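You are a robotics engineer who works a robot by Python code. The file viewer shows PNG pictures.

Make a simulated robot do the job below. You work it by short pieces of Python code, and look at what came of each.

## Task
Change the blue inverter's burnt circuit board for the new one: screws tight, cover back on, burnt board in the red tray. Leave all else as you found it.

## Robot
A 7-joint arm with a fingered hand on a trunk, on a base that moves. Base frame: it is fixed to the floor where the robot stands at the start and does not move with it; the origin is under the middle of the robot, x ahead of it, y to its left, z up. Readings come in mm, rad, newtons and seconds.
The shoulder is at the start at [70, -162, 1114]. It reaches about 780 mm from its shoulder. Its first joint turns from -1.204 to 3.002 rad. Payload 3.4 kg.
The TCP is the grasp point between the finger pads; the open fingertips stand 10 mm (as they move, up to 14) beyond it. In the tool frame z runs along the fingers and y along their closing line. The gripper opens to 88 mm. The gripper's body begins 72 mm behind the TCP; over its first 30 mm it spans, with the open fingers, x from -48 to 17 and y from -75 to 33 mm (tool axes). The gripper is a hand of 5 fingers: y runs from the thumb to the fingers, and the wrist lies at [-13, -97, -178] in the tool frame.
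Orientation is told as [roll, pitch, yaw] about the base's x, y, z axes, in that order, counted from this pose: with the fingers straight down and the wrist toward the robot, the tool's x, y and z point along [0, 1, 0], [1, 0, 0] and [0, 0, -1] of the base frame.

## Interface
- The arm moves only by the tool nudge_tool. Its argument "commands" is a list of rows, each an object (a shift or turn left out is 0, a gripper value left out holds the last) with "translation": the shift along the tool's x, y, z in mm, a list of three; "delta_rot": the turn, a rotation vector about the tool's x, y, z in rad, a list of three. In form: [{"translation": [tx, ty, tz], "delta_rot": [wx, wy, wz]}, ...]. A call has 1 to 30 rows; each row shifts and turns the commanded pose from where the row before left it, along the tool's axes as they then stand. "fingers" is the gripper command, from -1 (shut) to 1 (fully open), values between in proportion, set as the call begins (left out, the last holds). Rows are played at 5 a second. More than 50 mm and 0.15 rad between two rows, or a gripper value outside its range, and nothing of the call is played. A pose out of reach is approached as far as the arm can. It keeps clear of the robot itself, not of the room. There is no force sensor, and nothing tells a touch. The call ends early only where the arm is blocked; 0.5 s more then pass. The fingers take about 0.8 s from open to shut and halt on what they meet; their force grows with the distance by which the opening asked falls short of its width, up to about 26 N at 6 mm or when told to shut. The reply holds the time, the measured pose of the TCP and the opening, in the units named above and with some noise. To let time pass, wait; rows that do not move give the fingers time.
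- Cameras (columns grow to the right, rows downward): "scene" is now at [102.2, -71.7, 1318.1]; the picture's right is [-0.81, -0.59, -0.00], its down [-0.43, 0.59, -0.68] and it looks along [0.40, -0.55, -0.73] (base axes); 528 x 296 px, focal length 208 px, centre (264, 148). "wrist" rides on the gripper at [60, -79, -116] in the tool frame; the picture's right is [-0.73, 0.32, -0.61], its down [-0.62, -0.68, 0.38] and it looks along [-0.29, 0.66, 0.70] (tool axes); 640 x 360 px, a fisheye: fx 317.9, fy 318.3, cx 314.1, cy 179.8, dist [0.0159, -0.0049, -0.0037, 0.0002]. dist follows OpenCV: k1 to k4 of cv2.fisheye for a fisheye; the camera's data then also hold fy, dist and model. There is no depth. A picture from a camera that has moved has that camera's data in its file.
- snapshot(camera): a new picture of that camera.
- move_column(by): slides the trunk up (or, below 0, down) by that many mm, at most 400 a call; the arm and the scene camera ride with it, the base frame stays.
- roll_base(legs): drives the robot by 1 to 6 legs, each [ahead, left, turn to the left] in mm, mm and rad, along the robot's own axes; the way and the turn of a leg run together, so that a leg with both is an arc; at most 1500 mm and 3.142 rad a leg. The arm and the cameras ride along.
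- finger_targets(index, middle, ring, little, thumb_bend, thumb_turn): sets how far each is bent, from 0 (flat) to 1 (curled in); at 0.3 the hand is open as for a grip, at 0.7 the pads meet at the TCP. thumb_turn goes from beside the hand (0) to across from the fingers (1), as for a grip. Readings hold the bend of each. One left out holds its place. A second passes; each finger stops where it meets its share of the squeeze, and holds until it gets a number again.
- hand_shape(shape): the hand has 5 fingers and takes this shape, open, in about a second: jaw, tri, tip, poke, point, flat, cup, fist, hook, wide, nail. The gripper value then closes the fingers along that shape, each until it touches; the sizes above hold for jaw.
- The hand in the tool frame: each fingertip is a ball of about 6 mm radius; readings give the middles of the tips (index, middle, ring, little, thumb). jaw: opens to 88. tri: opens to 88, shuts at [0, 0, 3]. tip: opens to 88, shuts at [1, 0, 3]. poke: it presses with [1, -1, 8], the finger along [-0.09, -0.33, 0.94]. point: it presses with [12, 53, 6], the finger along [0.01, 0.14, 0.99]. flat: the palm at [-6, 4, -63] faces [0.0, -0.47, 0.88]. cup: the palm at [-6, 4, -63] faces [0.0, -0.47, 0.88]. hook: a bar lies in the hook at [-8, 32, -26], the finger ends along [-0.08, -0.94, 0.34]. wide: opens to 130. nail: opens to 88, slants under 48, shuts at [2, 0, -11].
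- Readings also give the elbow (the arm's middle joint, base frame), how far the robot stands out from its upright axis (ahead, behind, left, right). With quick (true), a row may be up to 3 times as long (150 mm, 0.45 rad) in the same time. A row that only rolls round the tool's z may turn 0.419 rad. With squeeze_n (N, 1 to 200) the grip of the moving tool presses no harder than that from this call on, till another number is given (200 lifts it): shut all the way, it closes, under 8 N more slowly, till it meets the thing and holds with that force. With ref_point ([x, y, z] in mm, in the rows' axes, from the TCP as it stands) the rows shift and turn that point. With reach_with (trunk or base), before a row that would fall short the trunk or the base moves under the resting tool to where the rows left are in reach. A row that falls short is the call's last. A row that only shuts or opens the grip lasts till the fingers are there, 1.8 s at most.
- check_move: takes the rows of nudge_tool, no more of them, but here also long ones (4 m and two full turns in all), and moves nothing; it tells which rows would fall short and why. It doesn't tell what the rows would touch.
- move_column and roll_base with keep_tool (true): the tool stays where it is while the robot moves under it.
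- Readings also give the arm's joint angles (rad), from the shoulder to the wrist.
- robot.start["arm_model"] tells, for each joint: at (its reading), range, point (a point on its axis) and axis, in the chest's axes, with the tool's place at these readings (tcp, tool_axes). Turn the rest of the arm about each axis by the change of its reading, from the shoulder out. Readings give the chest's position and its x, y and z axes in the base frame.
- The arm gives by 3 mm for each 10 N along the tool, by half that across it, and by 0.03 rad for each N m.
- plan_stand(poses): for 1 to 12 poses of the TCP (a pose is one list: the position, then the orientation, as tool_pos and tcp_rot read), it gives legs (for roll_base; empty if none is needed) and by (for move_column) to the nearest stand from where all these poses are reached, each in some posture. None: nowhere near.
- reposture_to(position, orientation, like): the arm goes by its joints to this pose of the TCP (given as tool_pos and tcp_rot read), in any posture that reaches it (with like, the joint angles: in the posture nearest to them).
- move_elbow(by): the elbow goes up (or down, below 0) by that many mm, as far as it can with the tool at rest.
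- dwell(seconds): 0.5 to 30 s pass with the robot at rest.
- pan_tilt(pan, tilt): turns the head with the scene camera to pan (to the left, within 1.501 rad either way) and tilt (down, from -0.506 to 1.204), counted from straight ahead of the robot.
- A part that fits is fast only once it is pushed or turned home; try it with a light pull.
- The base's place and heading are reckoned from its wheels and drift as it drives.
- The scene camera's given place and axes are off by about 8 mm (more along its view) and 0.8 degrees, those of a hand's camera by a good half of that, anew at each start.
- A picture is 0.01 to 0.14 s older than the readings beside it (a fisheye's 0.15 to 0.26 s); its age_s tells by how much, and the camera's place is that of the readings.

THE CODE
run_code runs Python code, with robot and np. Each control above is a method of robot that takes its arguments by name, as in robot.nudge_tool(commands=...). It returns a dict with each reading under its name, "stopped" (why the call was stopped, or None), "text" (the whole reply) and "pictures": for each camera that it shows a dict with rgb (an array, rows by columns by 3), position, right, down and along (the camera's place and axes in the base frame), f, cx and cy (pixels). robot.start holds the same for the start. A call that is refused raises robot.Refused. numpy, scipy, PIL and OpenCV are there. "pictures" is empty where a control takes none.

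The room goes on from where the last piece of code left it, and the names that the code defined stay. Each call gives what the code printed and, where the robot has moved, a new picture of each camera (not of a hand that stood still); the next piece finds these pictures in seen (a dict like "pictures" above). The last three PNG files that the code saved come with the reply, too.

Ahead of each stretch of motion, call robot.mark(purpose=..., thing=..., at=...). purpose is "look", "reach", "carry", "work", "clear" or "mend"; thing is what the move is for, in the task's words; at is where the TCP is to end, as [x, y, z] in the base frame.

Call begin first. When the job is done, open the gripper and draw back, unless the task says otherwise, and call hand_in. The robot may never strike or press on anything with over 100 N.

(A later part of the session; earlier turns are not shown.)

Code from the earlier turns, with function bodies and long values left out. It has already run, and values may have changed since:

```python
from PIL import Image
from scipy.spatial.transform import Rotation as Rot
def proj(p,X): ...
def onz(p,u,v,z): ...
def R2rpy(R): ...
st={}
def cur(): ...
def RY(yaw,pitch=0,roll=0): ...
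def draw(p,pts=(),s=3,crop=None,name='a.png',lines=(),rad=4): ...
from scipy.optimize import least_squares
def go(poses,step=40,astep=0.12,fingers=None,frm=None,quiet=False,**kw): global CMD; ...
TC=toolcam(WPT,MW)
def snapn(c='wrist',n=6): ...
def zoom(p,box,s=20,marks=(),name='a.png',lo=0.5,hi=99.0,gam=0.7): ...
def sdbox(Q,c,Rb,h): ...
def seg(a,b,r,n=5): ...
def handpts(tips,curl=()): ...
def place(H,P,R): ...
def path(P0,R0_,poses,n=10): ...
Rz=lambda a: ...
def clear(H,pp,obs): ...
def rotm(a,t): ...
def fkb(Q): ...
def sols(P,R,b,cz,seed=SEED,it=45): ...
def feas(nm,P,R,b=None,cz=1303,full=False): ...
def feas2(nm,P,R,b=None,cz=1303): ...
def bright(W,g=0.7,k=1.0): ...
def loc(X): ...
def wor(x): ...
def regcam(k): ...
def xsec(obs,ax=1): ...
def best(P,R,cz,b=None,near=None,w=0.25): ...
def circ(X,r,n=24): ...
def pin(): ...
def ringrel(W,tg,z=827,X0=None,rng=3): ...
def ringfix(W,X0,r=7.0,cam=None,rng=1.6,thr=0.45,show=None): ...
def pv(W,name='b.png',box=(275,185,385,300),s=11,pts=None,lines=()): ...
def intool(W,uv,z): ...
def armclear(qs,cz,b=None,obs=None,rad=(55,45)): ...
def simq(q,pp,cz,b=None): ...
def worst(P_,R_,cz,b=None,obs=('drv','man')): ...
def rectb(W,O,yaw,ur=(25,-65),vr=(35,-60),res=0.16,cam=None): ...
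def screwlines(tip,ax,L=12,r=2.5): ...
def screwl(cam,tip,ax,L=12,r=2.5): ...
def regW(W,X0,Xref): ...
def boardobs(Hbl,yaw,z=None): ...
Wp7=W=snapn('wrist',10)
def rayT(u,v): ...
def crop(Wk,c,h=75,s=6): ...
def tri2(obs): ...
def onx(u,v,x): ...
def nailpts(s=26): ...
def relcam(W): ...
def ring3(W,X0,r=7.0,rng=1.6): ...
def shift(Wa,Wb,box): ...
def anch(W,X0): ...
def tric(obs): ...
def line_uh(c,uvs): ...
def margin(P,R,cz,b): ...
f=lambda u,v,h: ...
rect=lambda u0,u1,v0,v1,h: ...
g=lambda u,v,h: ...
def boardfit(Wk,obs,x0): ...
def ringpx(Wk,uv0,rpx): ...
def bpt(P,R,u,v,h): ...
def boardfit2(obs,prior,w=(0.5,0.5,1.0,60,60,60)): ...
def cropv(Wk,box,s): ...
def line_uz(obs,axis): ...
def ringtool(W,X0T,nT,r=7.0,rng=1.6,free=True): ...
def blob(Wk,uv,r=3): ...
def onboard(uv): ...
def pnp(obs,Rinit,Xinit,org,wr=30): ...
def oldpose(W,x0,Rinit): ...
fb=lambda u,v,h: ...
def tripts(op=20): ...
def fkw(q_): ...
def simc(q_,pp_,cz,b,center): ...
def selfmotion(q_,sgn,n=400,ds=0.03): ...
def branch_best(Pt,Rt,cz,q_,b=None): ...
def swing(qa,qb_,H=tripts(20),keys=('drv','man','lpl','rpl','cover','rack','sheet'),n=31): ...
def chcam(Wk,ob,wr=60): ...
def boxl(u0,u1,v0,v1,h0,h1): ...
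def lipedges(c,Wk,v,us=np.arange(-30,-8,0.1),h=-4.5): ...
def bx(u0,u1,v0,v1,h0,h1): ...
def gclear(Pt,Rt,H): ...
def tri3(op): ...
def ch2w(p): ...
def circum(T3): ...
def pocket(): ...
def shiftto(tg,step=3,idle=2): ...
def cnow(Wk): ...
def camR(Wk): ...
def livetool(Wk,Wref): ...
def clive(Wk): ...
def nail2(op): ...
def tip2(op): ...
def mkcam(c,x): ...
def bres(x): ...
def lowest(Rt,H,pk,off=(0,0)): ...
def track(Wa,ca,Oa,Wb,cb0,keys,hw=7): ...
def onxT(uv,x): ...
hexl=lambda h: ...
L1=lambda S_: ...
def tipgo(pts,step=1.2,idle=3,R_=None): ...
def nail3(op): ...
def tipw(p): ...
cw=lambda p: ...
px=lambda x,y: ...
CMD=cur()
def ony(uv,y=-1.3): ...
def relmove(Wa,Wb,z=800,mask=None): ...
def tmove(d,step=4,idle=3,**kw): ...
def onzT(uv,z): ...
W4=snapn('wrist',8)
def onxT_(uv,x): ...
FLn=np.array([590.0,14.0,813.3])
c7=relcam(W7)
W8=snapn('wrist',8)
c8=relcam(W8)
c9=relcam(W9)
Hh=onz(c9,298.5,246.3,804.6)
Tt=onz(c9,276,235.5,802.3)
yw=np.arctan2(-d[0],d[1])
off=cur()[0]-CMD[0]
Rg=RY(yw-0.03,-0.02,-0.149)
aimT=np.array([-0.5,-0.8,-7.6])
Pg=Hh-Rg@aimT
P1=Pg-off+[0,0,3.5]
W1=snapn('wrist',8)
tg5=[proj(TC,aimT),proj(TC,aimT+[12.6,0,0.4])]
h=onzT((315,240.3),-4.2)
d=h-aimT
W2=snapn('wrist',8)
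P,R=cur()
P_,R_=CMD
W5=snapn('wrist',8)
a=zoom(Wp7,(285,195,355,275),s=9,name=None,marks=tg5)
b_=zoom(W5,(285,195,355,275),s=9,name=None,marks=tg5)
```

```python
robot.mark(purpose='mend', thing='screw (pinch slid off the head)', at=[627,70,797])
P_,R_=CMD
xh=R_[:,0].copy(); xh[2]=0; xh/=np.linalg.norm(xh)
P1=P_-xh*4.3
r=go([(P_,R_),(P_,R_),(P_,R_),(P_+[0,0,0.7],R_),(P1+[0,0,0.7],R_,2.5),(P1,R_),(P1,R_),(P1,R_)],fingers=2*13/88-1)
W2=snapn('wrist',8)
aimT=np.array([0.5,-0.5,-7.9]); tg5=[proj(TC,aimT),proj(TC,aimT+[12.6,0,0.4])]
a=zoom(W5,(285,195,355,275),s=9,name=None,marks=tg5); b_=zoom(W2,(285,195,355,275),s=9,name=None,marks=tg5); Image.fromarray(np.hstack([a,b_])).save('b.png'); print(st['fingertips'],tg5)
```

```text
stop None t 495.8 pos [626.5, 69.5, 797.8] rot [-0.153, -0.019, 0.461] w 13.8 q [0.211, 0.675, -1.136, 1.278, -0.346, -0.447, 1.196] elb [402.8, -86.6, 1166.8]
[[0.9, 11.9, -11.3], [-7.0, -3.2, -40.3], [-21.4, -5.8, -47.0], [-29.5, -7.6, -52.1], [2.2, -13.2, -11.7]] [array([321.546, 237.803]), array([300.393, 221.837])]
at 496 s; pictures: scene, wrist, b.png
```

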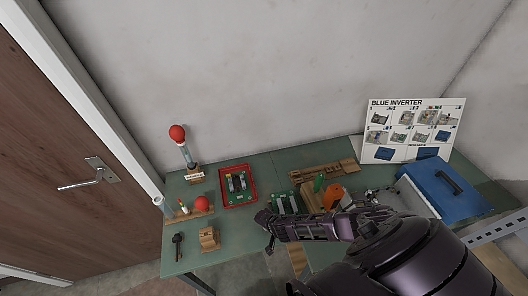

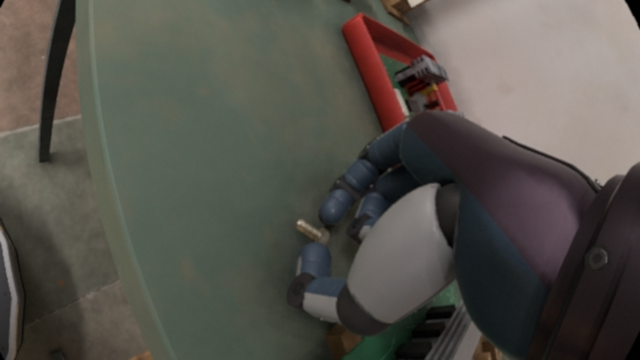

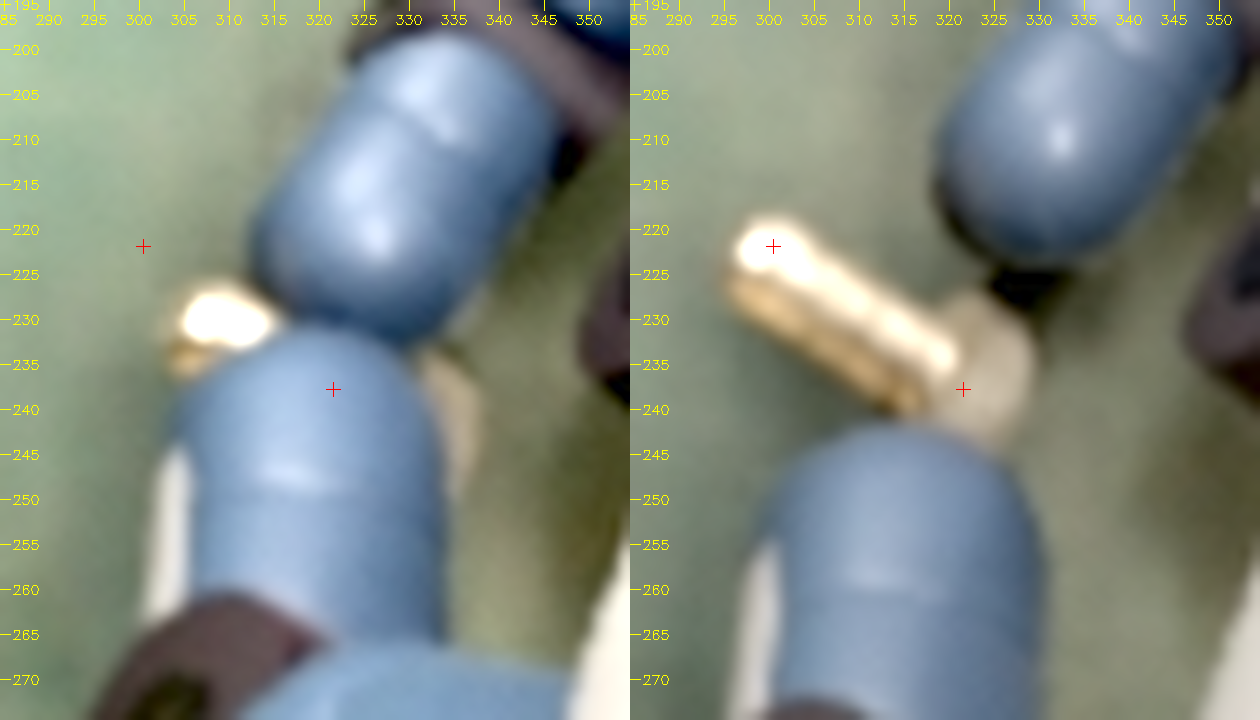

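```python
P_,R_=CMD
P1=P_+[0,0,-0.5]
r=go([(P1,R_)]*2,quiet=True)
r=go([(P1,R_)]*5,fingers=-1,squeeze_n=2)
W5=snapn('wrist',8)
a=zoom(Wp7,(285,195,355,275),s=9,name=None,marks=tg5); b_=zoom(W5,(285,195,355,275),s=9,name=None,marks=tg5); Image.fromarray(np.hstack([a,b_])).save('b.png'); print(st['fingertips'])
```

```text
stop None t 498.1 pos [625.9, 69.3, 796.3] rot [-0.153, -0.019, 0.461] w 0.7 q [0.211, 0.674, -1.134, 1.278, -0.347, -0.447, 1.196] elb [401.6, -87.6, 1161.5]
[[3.0, 4.7, -11.2], [-6.8, -3.2, -42.1], [-20.7, -6.6, -49.4], [-30.6, -6.5, -53.7], [2.0, -7.3, -11.8]]
at 498 s; pictures: scene, wrist, b.png
```

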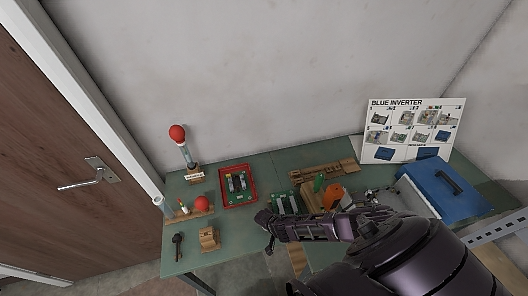

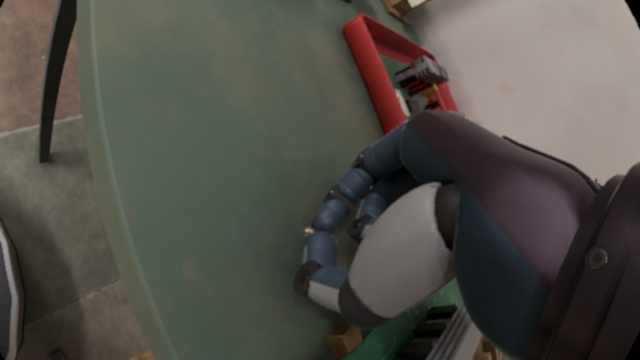

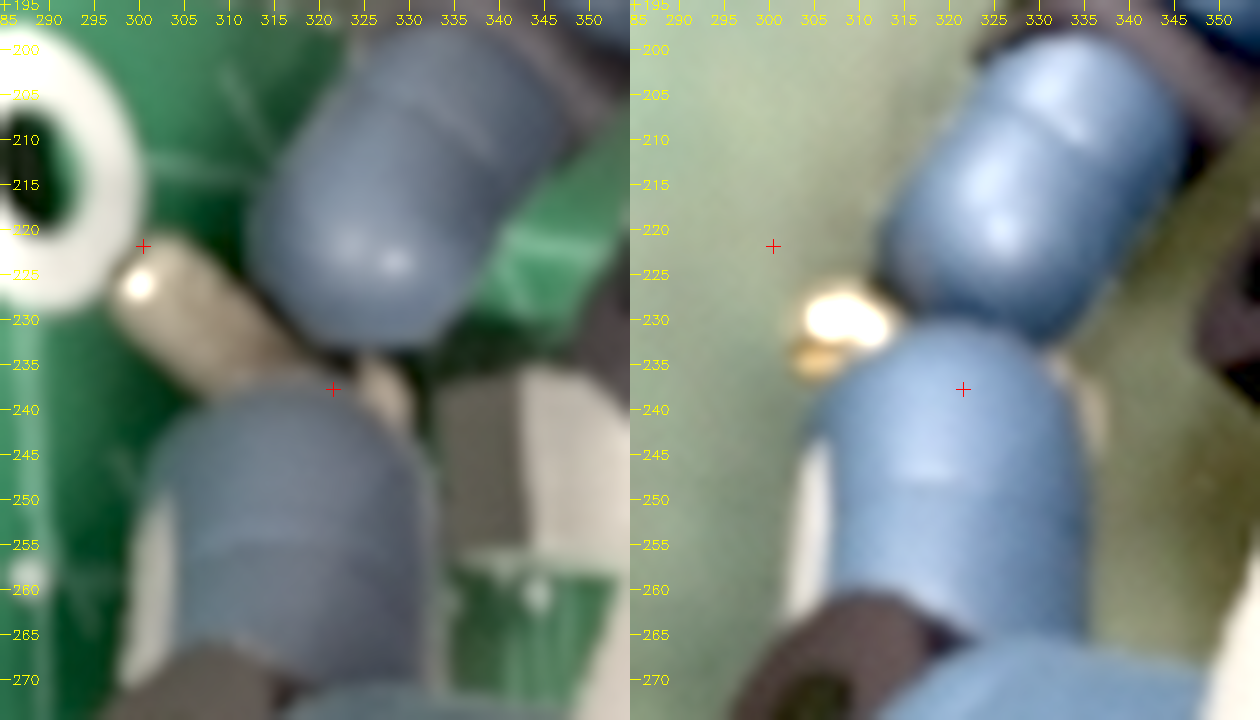

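```python
P_,R_=CMD
P1=P_-xh*6.8
r=go([(P_,R_),(P_,R_),(P_,R_),(P_+[0,0,1.0],R_),(P1+[0,0,1.0],R_,2.5),(P1,R_),(P1,R_),(P1,R_)],fingers=2*13.5/88-1)
W2=snapn('wrist',8)
aimT=np.array([2.3,-0.3,-8.3]); tg5=[proj(TC,aimT),proj(TC,aimT+[12.6,0,0.4])]
a=zoom(W4,(285,195,355,275),s=9,name=None,marks=tg5); b_=zoom(W2,(285,195,355,275),s=9,name=None,marks=tg5); Image.fromarray(np.hstack([a,b_])).save('b.png'); print(st['fingertips'],tg5)
```

```text
stop None t 500.9 pos [628.6, 63.5, 795.9] rot [-0.15, -0.019, 0.461] w 13.2 q [0.215, 0.679, -1.131, 1.26, -0.346, -0.428, 1.196] elb [404.0, -91.0, 1165.0]
[[1.7, 13.0, -10.1], [-8.8, -2.8, -39.4], [-20.5, -5.9, -47.1], [-30.7, -7.1, -52.0], [1.9, -12.8, -12.1]] [array([319.371, 234.984]), array([298.036, 218.815])]
at 501 s; pictures: scene, wrist, b.png
```

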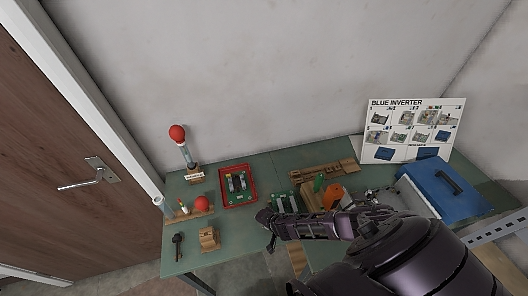

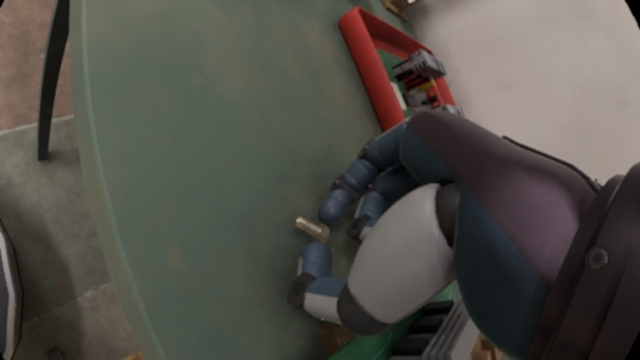

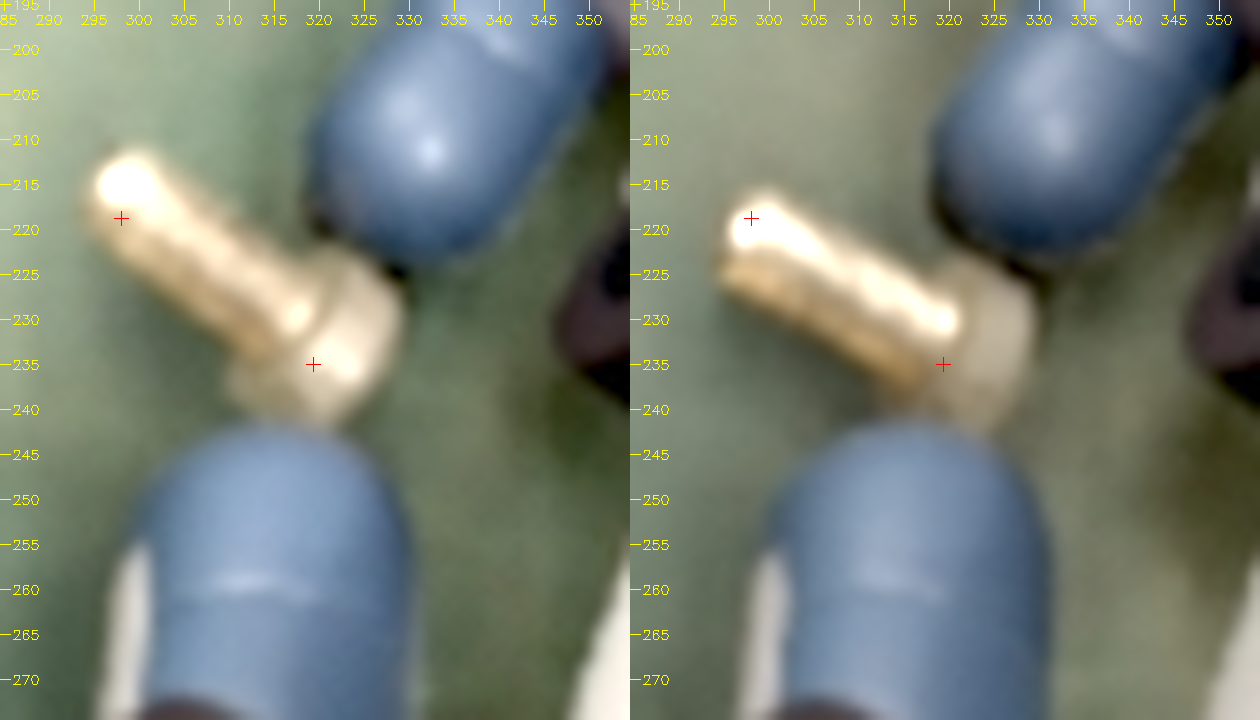

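```python
h=onzT((321,233.5),-8.2); t=onzT((298.5,221.5),-7.8); ang=np.arctan2(t[1]-h[1],t[0]-h[0]); print(h,t,ang)
P_,R_=CMD; Hw=P_+R_@h
Rg=RY(R2rpy(R_)[2]-(ang+0.06),-0.03,-0.149)
P1=Hw-Rg@np.array([2.4,0.3,-8.2]); print(P1-P_)
r=go([(P1+[0,0,0.3],Rg,2),(P1,Rg),(P1,Rg),(P1,Rg)],astep=0.06)
W2=snapn('wrist',8)
a=zoom(W4,(285,195,355,275),s=9,name=None,marks=tg5); b_=zoom(W2,(285,195,355,275),s=9,name=None,marks=tg5); Image.fromarray(np.hstack([a,b_])).save('b.png'); print(st['fingertips'],tg5)
```

```text
[ 1.752  0.984 -8.2  ] [14.118 -1.203 -7.8  ] -0.17503110925796495
[ 1.328 -0.037  0.109]
stop None t 502.0 pos [630.0, 64.2, 796.3] rot [-0.146, -0.025, 0.571] w 13.2 q [0.239, 0.7, -1.166, 1.237, -0.351, -0.321, 1.155] elb [407.5, -93.0, 1170.2]
[[1.7, 13.0, -10.1], [-8.8, -2.8, -39.4], [-20.5, -5.9, -47.1], [-30.7, -7.1, -52.0], [1.9, -12.8, -12.1]] [array([319.371, 234.984]), array([298.036, 218.815])]
at 502 s; pictures: scene, wrist, b.png
```

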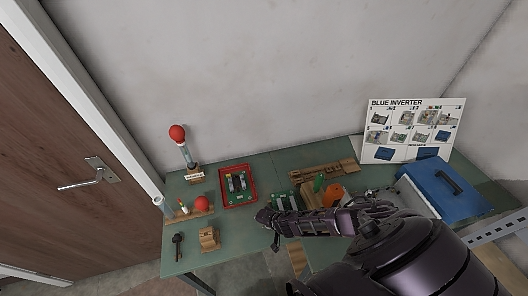

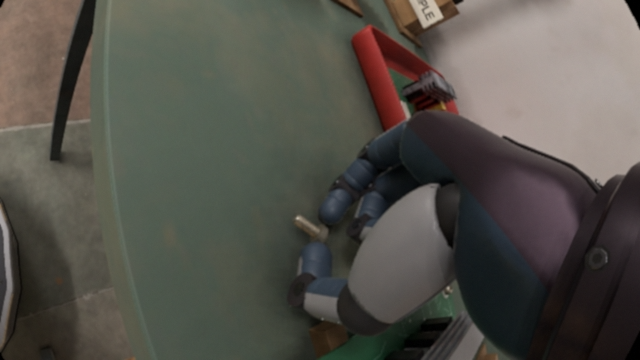

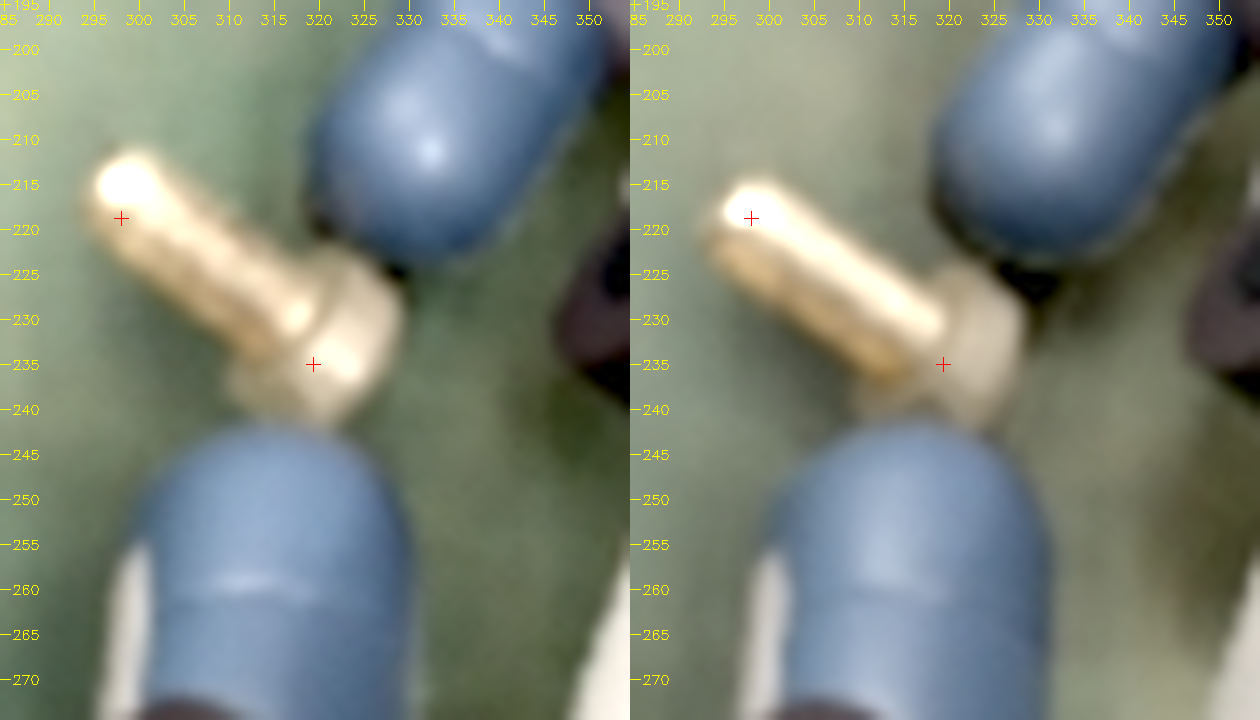

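```python
P_,R_=CMD
r=go([(P_,R_)]*5,fingers=-1,squeeze_n=2.5)
W5=snapn('wrist',6); print(st['fingertips'])
if st['width']>4:
    robot.mark(purpose='carry', thing='screw to the new board front-left hole', at=[590,14,822])
    P1=P_+[0,0,3.5]
    r=go([(P1,R_,0.5),(P1,R_),(P1,R_)])
W6=snapn('wrist',6)
a=zoom(W5,(285,195,355,275),s=9,name=None,marks=tg5); b_=zoom(W6,(285,195,355,275),s=9,name=None,marks=tg5); Image.fromarray(np.hstack([a,b_])).save('b.png'); print(st['fingertips'])
```

```text
stop None t 503.6 pos [630.0, 64.2, 796.6] rot [-0.148, -0.028, 0.571] w 4.4 q [0.239, 0.7, -1.166, 1.239, -0.349, -0.323, 1.155] elb [406.8, -92.2, 1169.8]
[[2.9, 7.0, -9.7], [-8.1, -3.2, -44.2], [-21.4, -5.0, -50.0], [-30.9, -7.2, -55.2], [2.3, -10.5, -11.8]]
stop None t 505.5 pos [630.3, 63.5, 800.5] rot [-0.146, -0.026, 0.571] w 4.3 q [0.243, 0.71, -1.171, 1.257, -0.339, -0.332, 1.152] elb [408.1, -96.9, 1171.5]
[[2.9, 7.0, -9.7], [-8.1, -3.2, -44.2], [-21.4, -5.0, -50.0], [-30.9, -7.2, -55.2], [2.3, -10.5, -11.8]]
at 506 s; pictures: scene, wrist, b.png
```

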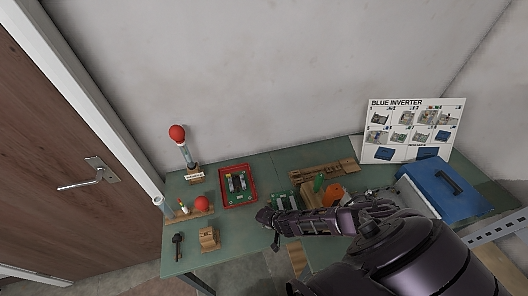

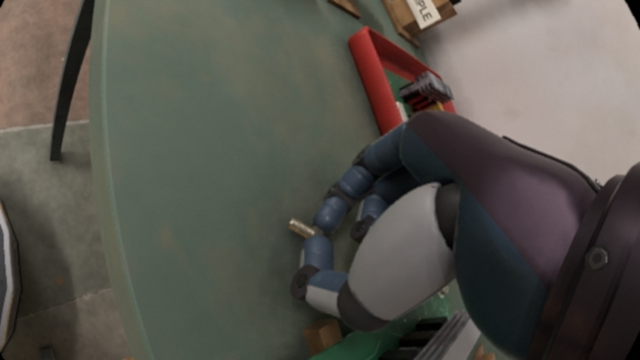

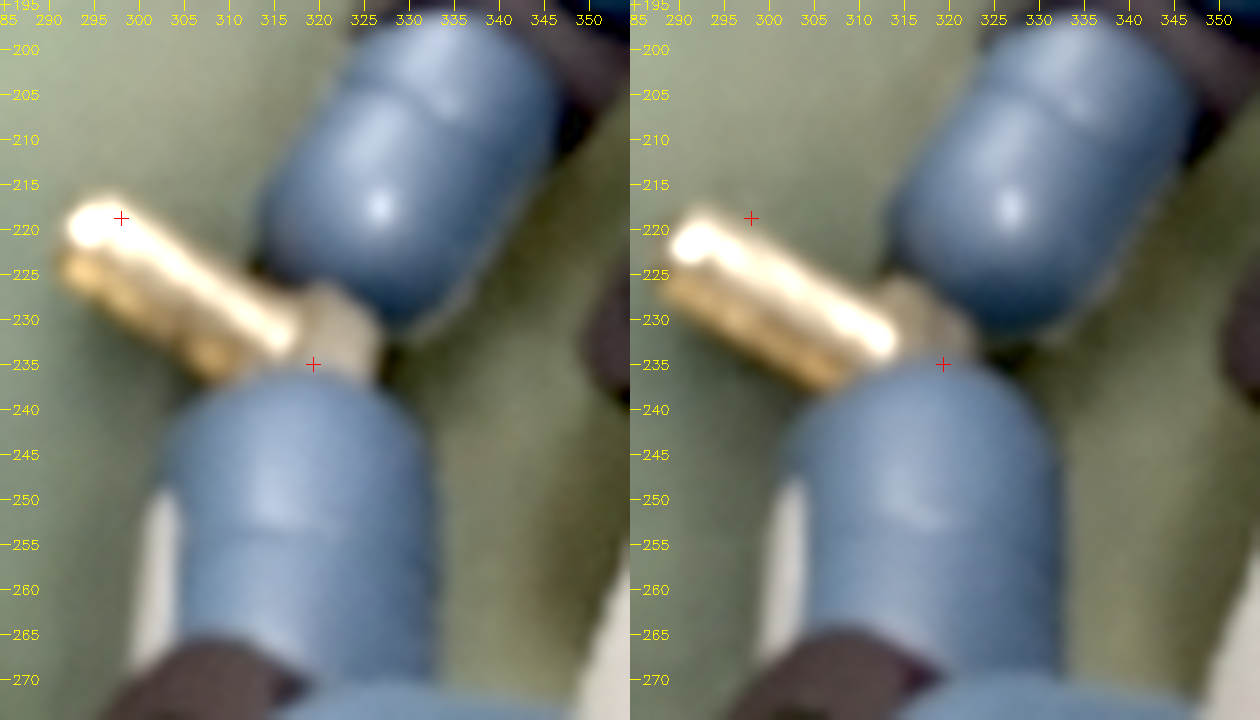

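```python
P_,R_=CMD
P1=P_+[0,0,4]
r=go([(P1,R_,1),(P1,R_),(P1,R_)])
W7_=snapn('wrist',6)
a=zoom(W6,(280,195,350,275),s=9,name=None,marks=tg5); b_=zoom(W7_,(280,195,350,275),s=9,name=None,marks=tg5); Image.fromarray(np.hstack([a,b_])).save('b.png'); print(st['fingertips'])
```

```text
stop None t 506.8 pos [630.5, 63.5, 804.0] rot [-0.146, -0.026, 0.571] w 4.3 q [0.25, 0.723, -1.182, 1.281, -0.323, -0.347, 1.145] elb [409.5, -96.7, 1175.9]
[[2.9, 7.0, -9.7], [-8.1, -3.2, -44.2], [-21.4, -5.0, -50.0], [-30.9, -7.2, -55.2], [2.3, -10.5, -11.8]]
at 507 s; pictures: scene, wrist, b.png
```

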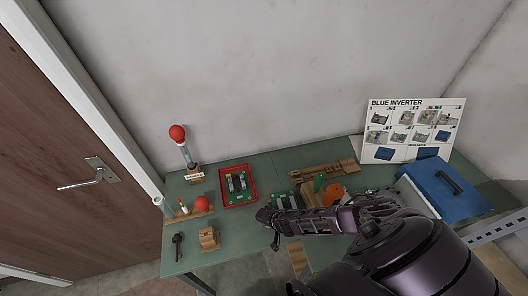

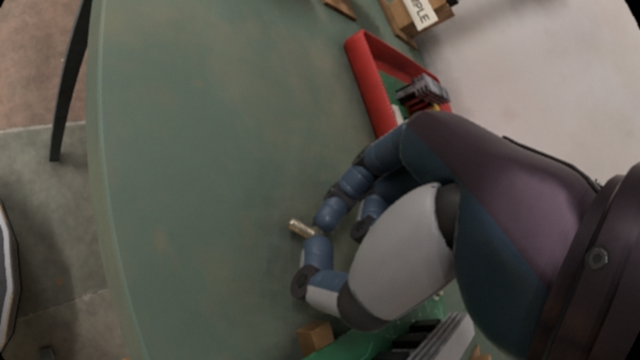

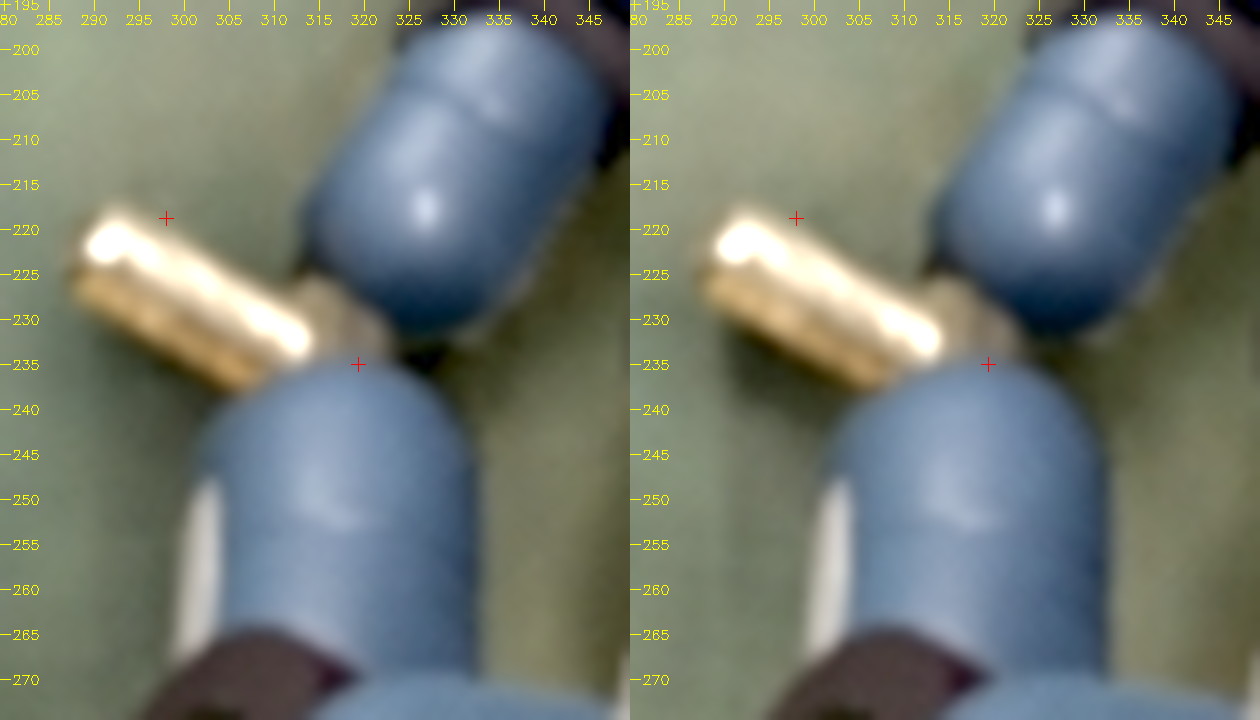

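```python
print([ony((292,222.7),y).round(1) for y in (-3,-2,-1)], ony((314,236),-1.6).round(1))
Xr=ringfix(W8,np.array([590,14,813.3]),7.0,cam=c8); print(Xr[0], proj(c8,Xr[0]))
print(tric([(c7,(270.3,208.2)),(c8,tuple(proj(c8,Xr[0])))]))
zoom(W8,(280,325,330,360),s=14,name='a.png',marks=[proj(c8,Xr[0]),proj(c8,FLn)])
```

```text
[array([16.1, -3. , -6.6]), array([15.5, -2. , -5.1]), array([14.9, -1. , -3.7])] [ 3.9 -1.6 -6.9]
[586.849  15.577 813.3  ] [305.425 352.795]
(array([587.767,  15.984, 811.639]), [[0.9, 3.6], [-2.5, -2.8]])
at 507 s; pictures: a.png
```

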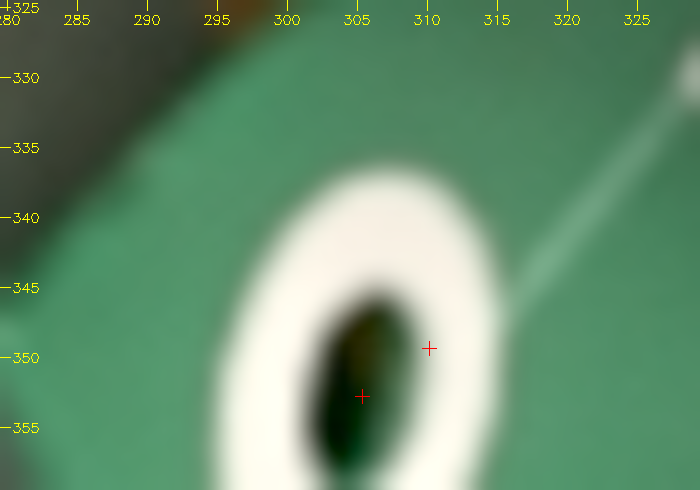

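```python
tipT=np.array([15.4,-1.9,-5.0]); FLn=np.array([587.5,16.0,812.8])
Rt=RY(0.45,0.12,-1.0); Ph=FLn-Rt@tipT+[0,0,7]-np.array([0.5,-1.3,-1.3])
P_,R_=CMD
ps=[(P_+[-2,-2,8],RY(0.56,-0.01,-0.22),4),((618,45,826),RY(0.52,0.04,-0.55),6),(Ph+[4,5,2],RY(0.46,0.11,-0.95),6),(Ph,Rt,3),(Ph,Rt),(Ph,Rt)]
r=go(ps,astep=0.06)
W7=snapn('wrist',8); c=relcam(W7)
zoom(W7,(260,195,350,275),s=11,name='a.png',marks=[proj(c,FLn),proj(TC,tipT)]); print(st['fingertips'])
```

```text
stop None t 511.3 pos [595.7, 6.7, 829.5] rot [-0.994, 0.124, 0.442] w 4.2 q [0.113, 0.548, -1.206, 1.302, -0.759, -1.239, 0.906] elb [371.4, -55.7, 1138.3]
[[3.0, 6.9, -11.9], [-8.1, -3.2, -44.2], [-21.4, -5.0, -50.0], [-30.9, -7.2, -55.2], [2.3, -10.5, -11.8]]
at 511 s; pictures: scene, wrist, a.png
```

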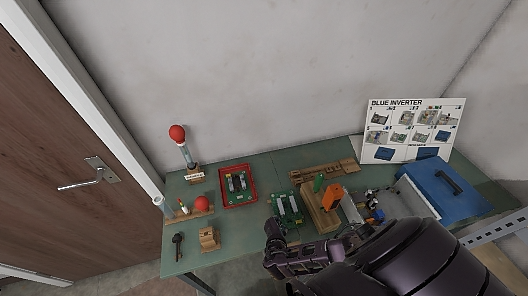

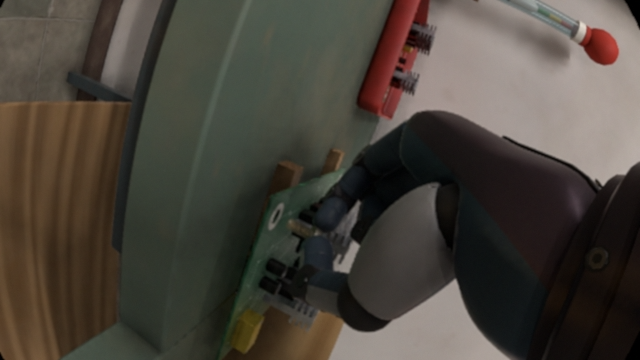

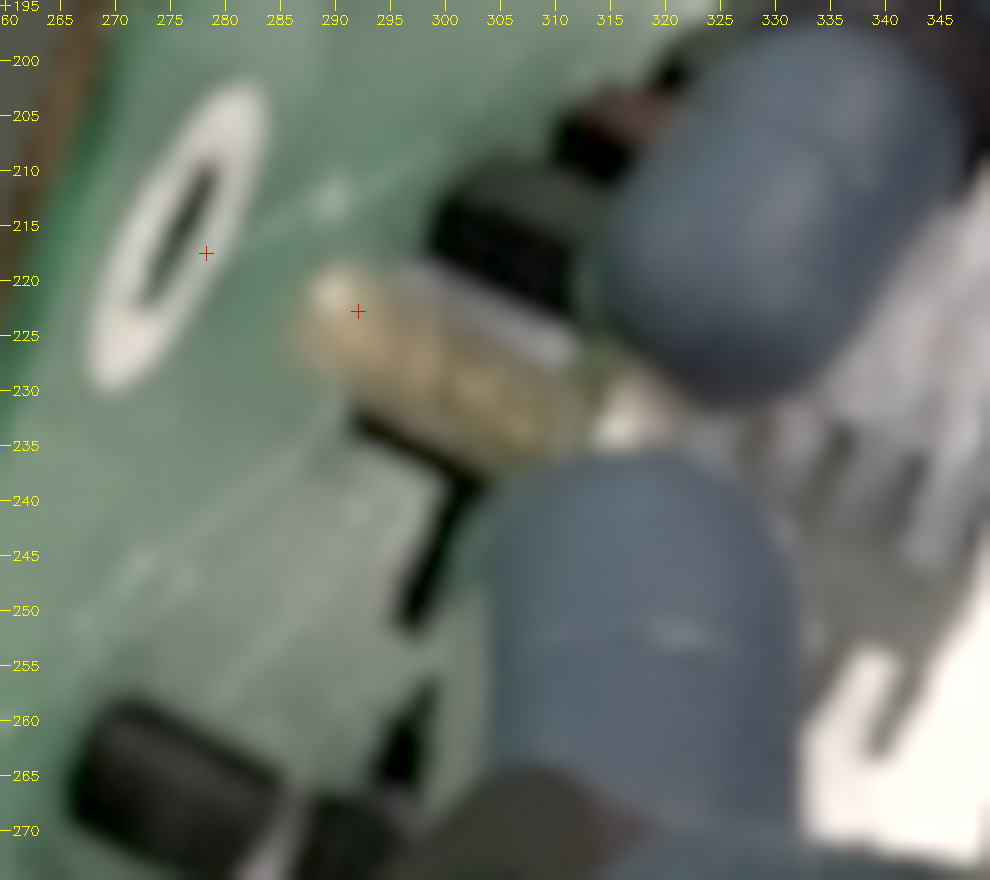

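```python
W7=snapn('wrist',16); c=relcam(W7)
Rb_=Rz(-0.205); bp=lambda u,v,h=0:FLn+Rb_@np.array([u,v,h])
pts=[bp(-12,12),bp(-12,-93),bp(148,12),bp(136,0,2),bp(0,0)]
print([proj(c,p).round(1) for p in pts])
a=zoom(W7,(255,180,300,235),s=12,name=None,marks=[proj(c,p) for p in pts]); b_=zoom(W7,(200,305,245,360),s=12,name=None,marks=[proj(c,p) for p in pts]); d_=zoom(W7,(320,145,365,200),s=12,name=None,marks=[proj(c,p) for p in pts])
Image.fromarray(np.hstack([a,b_,d_])).save('a.png')
zoom(W7,(190,130,400,360),s=5,name='b.png')
```

```text
[array([276.5, 197.7]), array([218.1, 368.3]), array([347.9, 168.1]), array([342.2, 183. ]), array([278.3, 217.5])]
at 511 s; pictures: a.png, b.png
```

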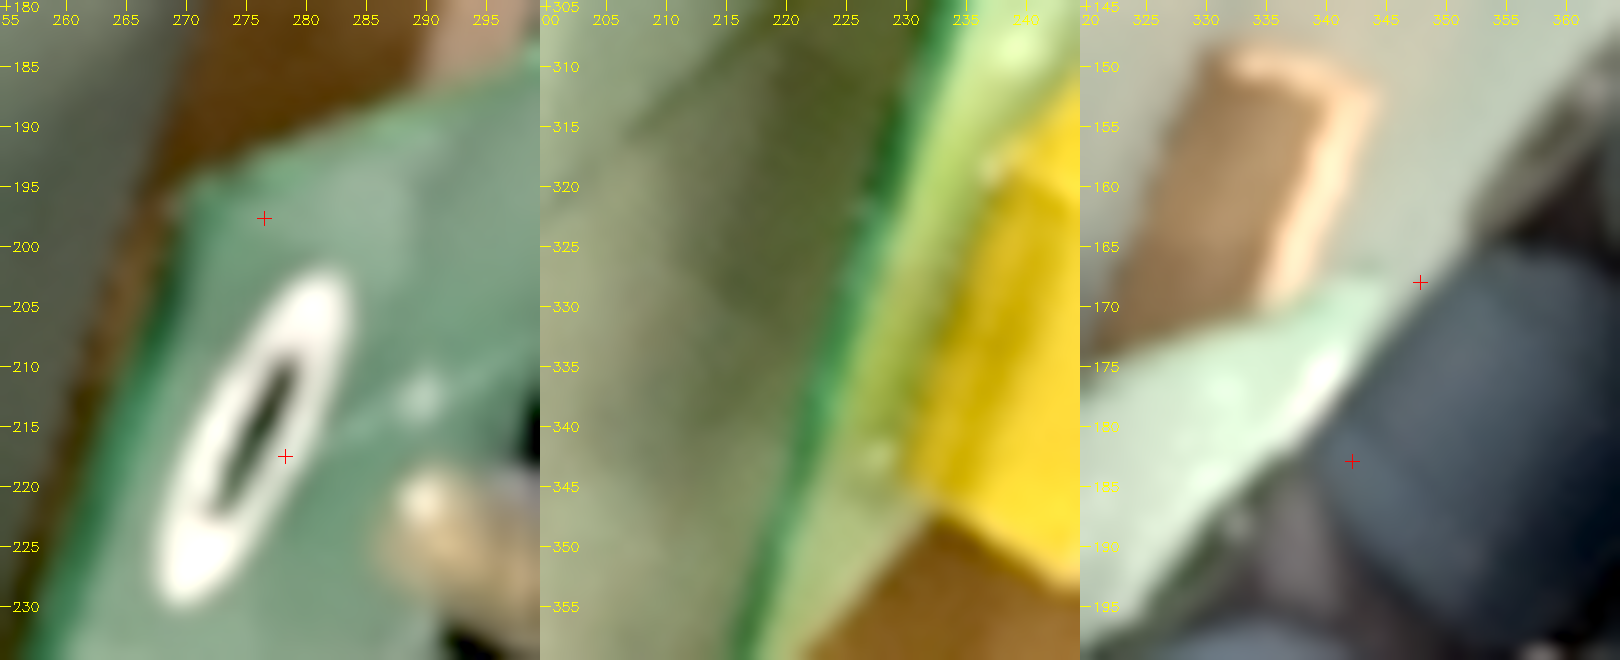

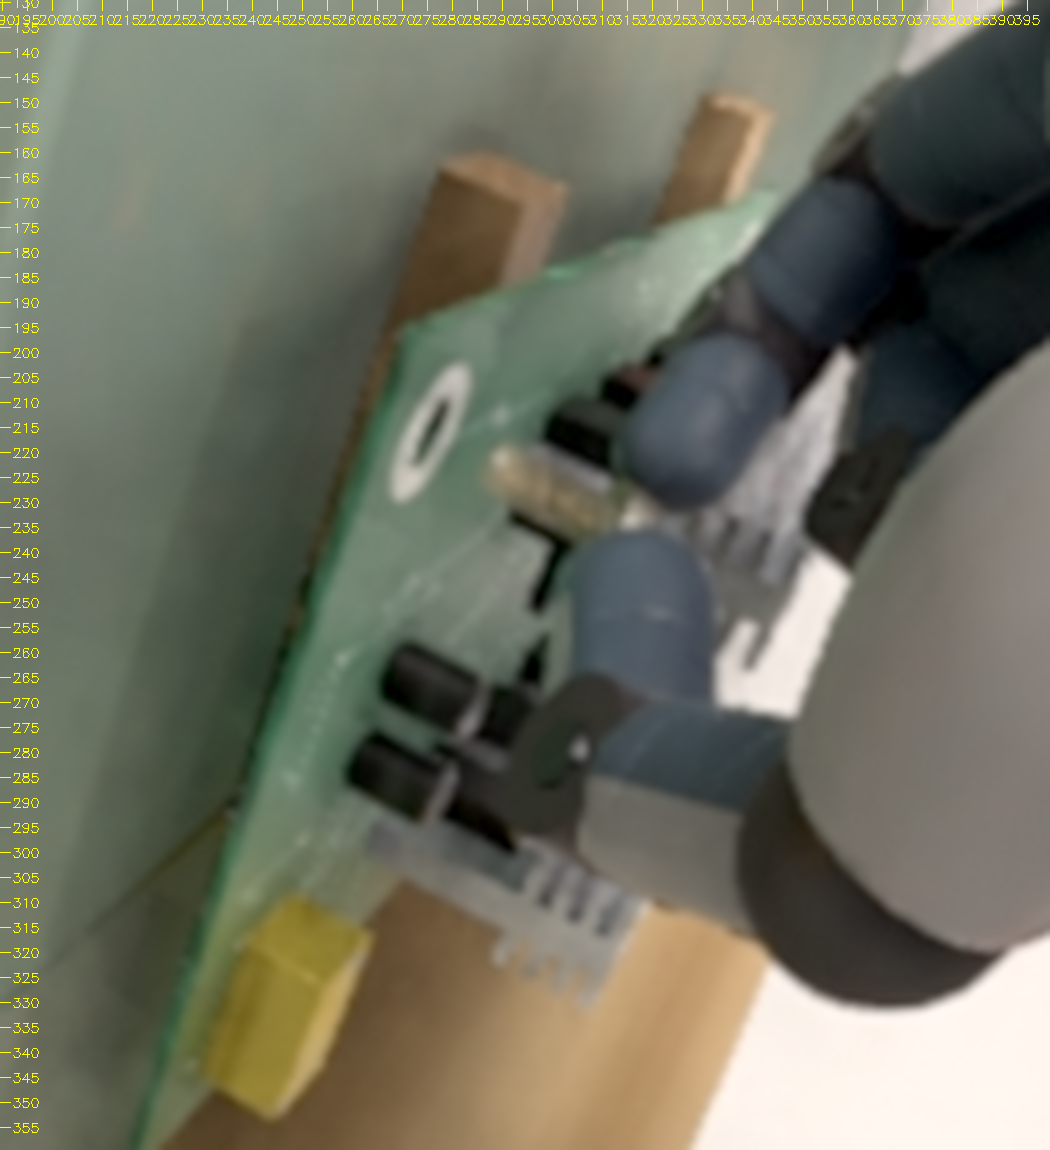

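```python
def fitnb(W,ptsobs,lineobs,X0,yaw=-0.205):
    c=relcam(W)
    def res(x):
        Rb=Rot.from_rotvec(x[3:]).as_matrix()@Rz(yaw); F=lambda p:x[:3]+Rb@np.array(p,float); out=[]
        for p,uv,s in ptsobs: out+=list((proj(c,F(p))-uv)/s)
        for (pa,pb),uv,s in lineobs:
            L=proj(c,np.linspace(F(pa),F(pb),400)); i=np.argmin(np.linalg.norm(L-uv,axis=1)); i=min(max(i,1),398); t=L[i+1]-L[i-1]; t/=np.linalg.norm(t); e=np.array(uv)-L[i]; out.append((e[0]*t[1]-e[1]*t[0])/s)
        out+=list(x[3:]/np.array([0.01,0.01,0.015]))+list((x[:3]-X0)/np.array([6,6,4]))
        return np.array(out)
    s=least_squares(res,np.r_[X0,0,0,0],x_scale=[1,1,1,.01,.01,.01]); cov=np.linalg.inv(s.jac.T@s.jac)
    return s.x,np.sqrt(np.diag(cov)),s.fun
RE=((-20,-93,0),(60,-93,0)); FE=((-12,12,0),(-12,-100,0)); LE=((-12,12,0),(150,12,0))
x,sd,fn=fitnb(W7,[((0,0,0),(275.6,215.9),0.3),((-12,12,0),(272.5,194.7),1.0),((148,12,0),(345,166.5),1.2)],
  [(RE,(232.3,347),0.6),(RE,(221.5,359.3),0.6),(FE,(219.3,355),0.7),(FE,(233.8,310),0.7),(FE,(265.3,220),0.7),(LE,(290,187.3),0.6),(LE,(322,175),0.6)],FLn)
print(x.round(3),sd.round(3),fn.round(1))
P,R=cur(); tipT2=ony((290.5,223.3),-1.8); tipW=P+R@tipT2; print(tipT2,tipW, x[:3]-tipW)
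th=np.linspace(0,2*np.pi,60)
draw(W7|{'rgb':bright(W7)['rgb']} if False else dict(c,rgb=bright(W7)['rgb']),lines=[x[:3]+7*np.c_[np.cos(th),np.sin(th),0*th],x[:3]+3.05*np.c_[np.cos(th),np.sin(th),0*th]],s=20,crop=(260,195,305,240),name='a.png')
```

```text
[586.922  16.669 811.405   0.007   0.009   0.005] [1.349 0.867 0.497 0.004 0.005 0.005] [-0.7 -1.5  1.1  1.   0.2 -0.8  0.7  0.4  0.4  0.1  0.6  2.3  0.5  0.7  0.9  0.3 -0.1  0.1 -0.3]
[15.491 -1.8   -3.759] [587.902  15.842 818.871] [-0.98   0.827 -7.467]
at 511 s; pictures: a.png
```

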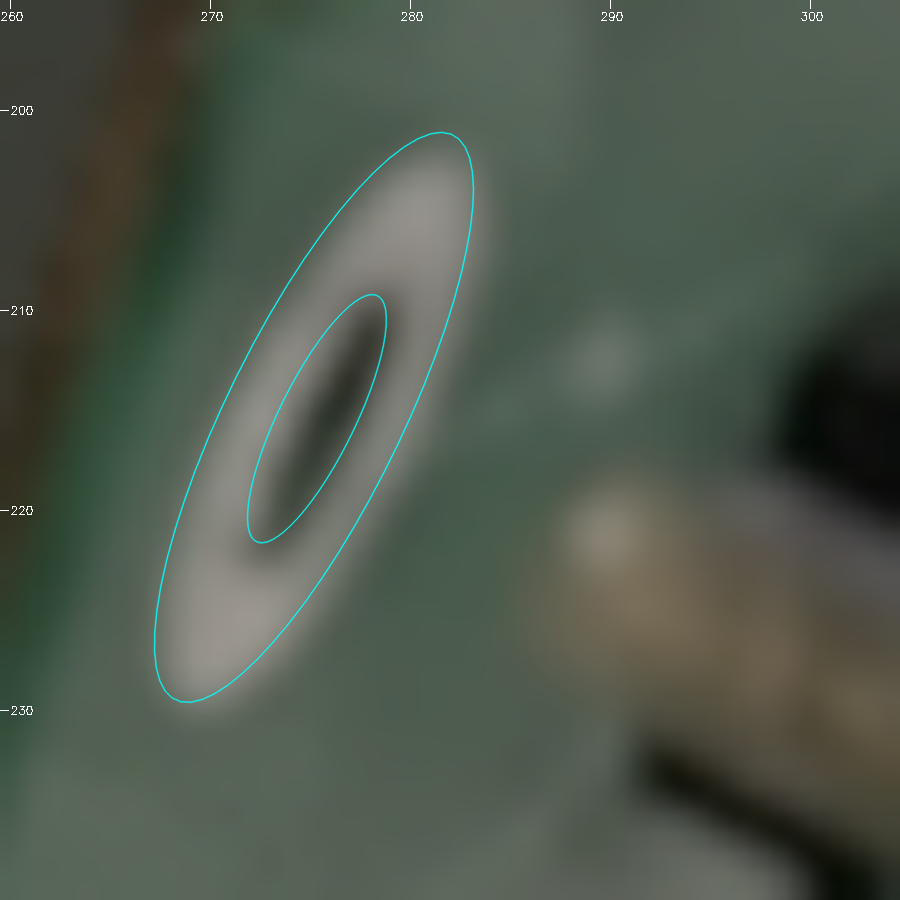

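```python
robot.mark(purpose='work', thing='screw into the new board front-left hole', at=[595,7,817])
P_,R_=CMD; ax=R_@np.array([0.975,-0.04,0.22]); print(ax)
P1=P_+np.array([-0.6,0.3,-7.2])
r=go([(P1,R_,2),(P1,R_),(P1,R_),(P1,R_)])
W8_=snapn('wrist',10); c=relcam(W8_)
a=zoom(W7,(260,195,335,260),s=10,name=None); b_=zoom(W8_,(260,195,335,260),s=10,name=None); Image.fromarray(np.hstack([a,b_])).save('b.png')
```

```text
[-0.286  0.241 -0.928]
stop None t 512.8 pos [593.8, 7.3, 822.2] rot [-0.994, 0.122, 0.442] w 4.2 q [0.113, 0.527, -1.21, 1.255, -0.771, -1.222, 0.93] elb [374.1, -52.4, 1136.8]
at 513 s; pictures: scene, wrist, b.png
```

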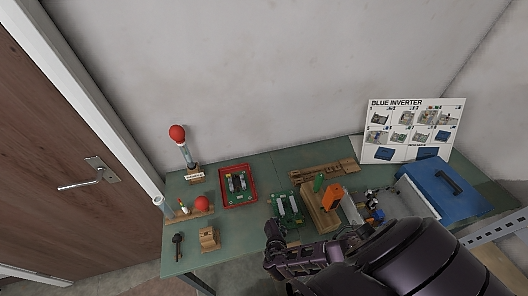

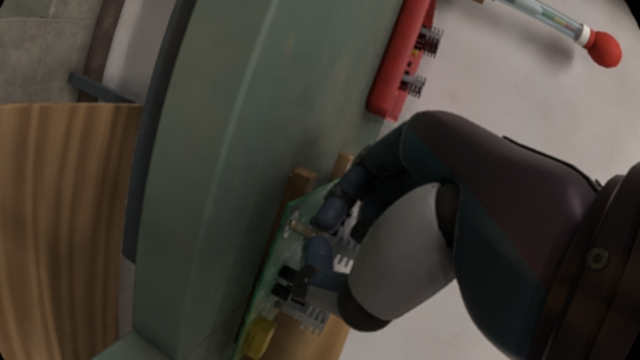

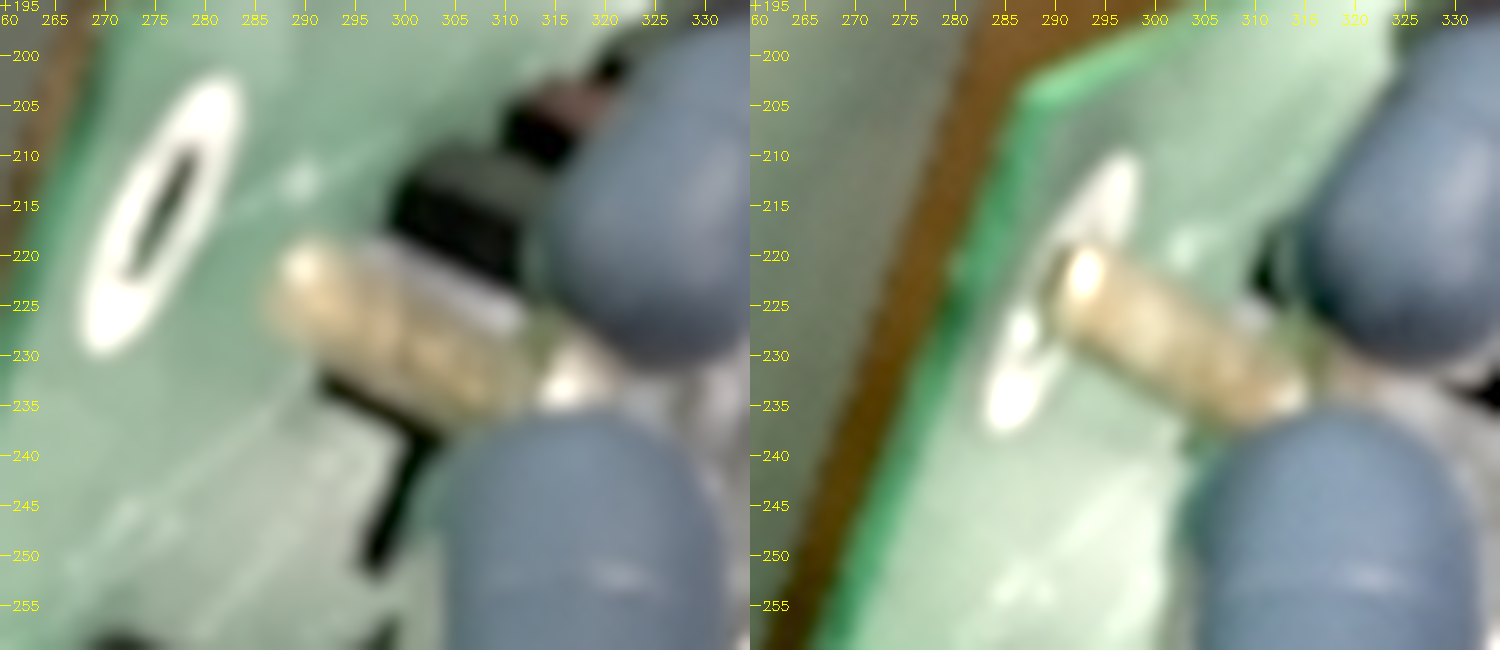

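```python
W8_=snapn('wrist',30); c=relcam(W8_)
a=zoom(W7,(270,203,325,248),s=16,name=None,gam=1.0,hi=99.9); b_=zoom(W8_,(270,203,325,248),s=16,name=None,gam=1.0,hi=99.9); Image.fromarray(np.hstack([a,b_])).save('b.png')
zoom(W8_,(279,207,304,240),s=32,name='a.png',gam=1.0,hi=99.95)
zoom(W8_,(190,130,400,360),s=5,name='c.png')
print(st['fingertips'])
```

```text
[[3.0, 6.9, -11.9], [-8.1, -3.2, -44.2], [-21.4, -5.0, -50.0], [-30.9, -7.2, -55.2], [2.3, -10.5, -11.8]]
at 513 s; pictures: b.png, a.png, c.png
```

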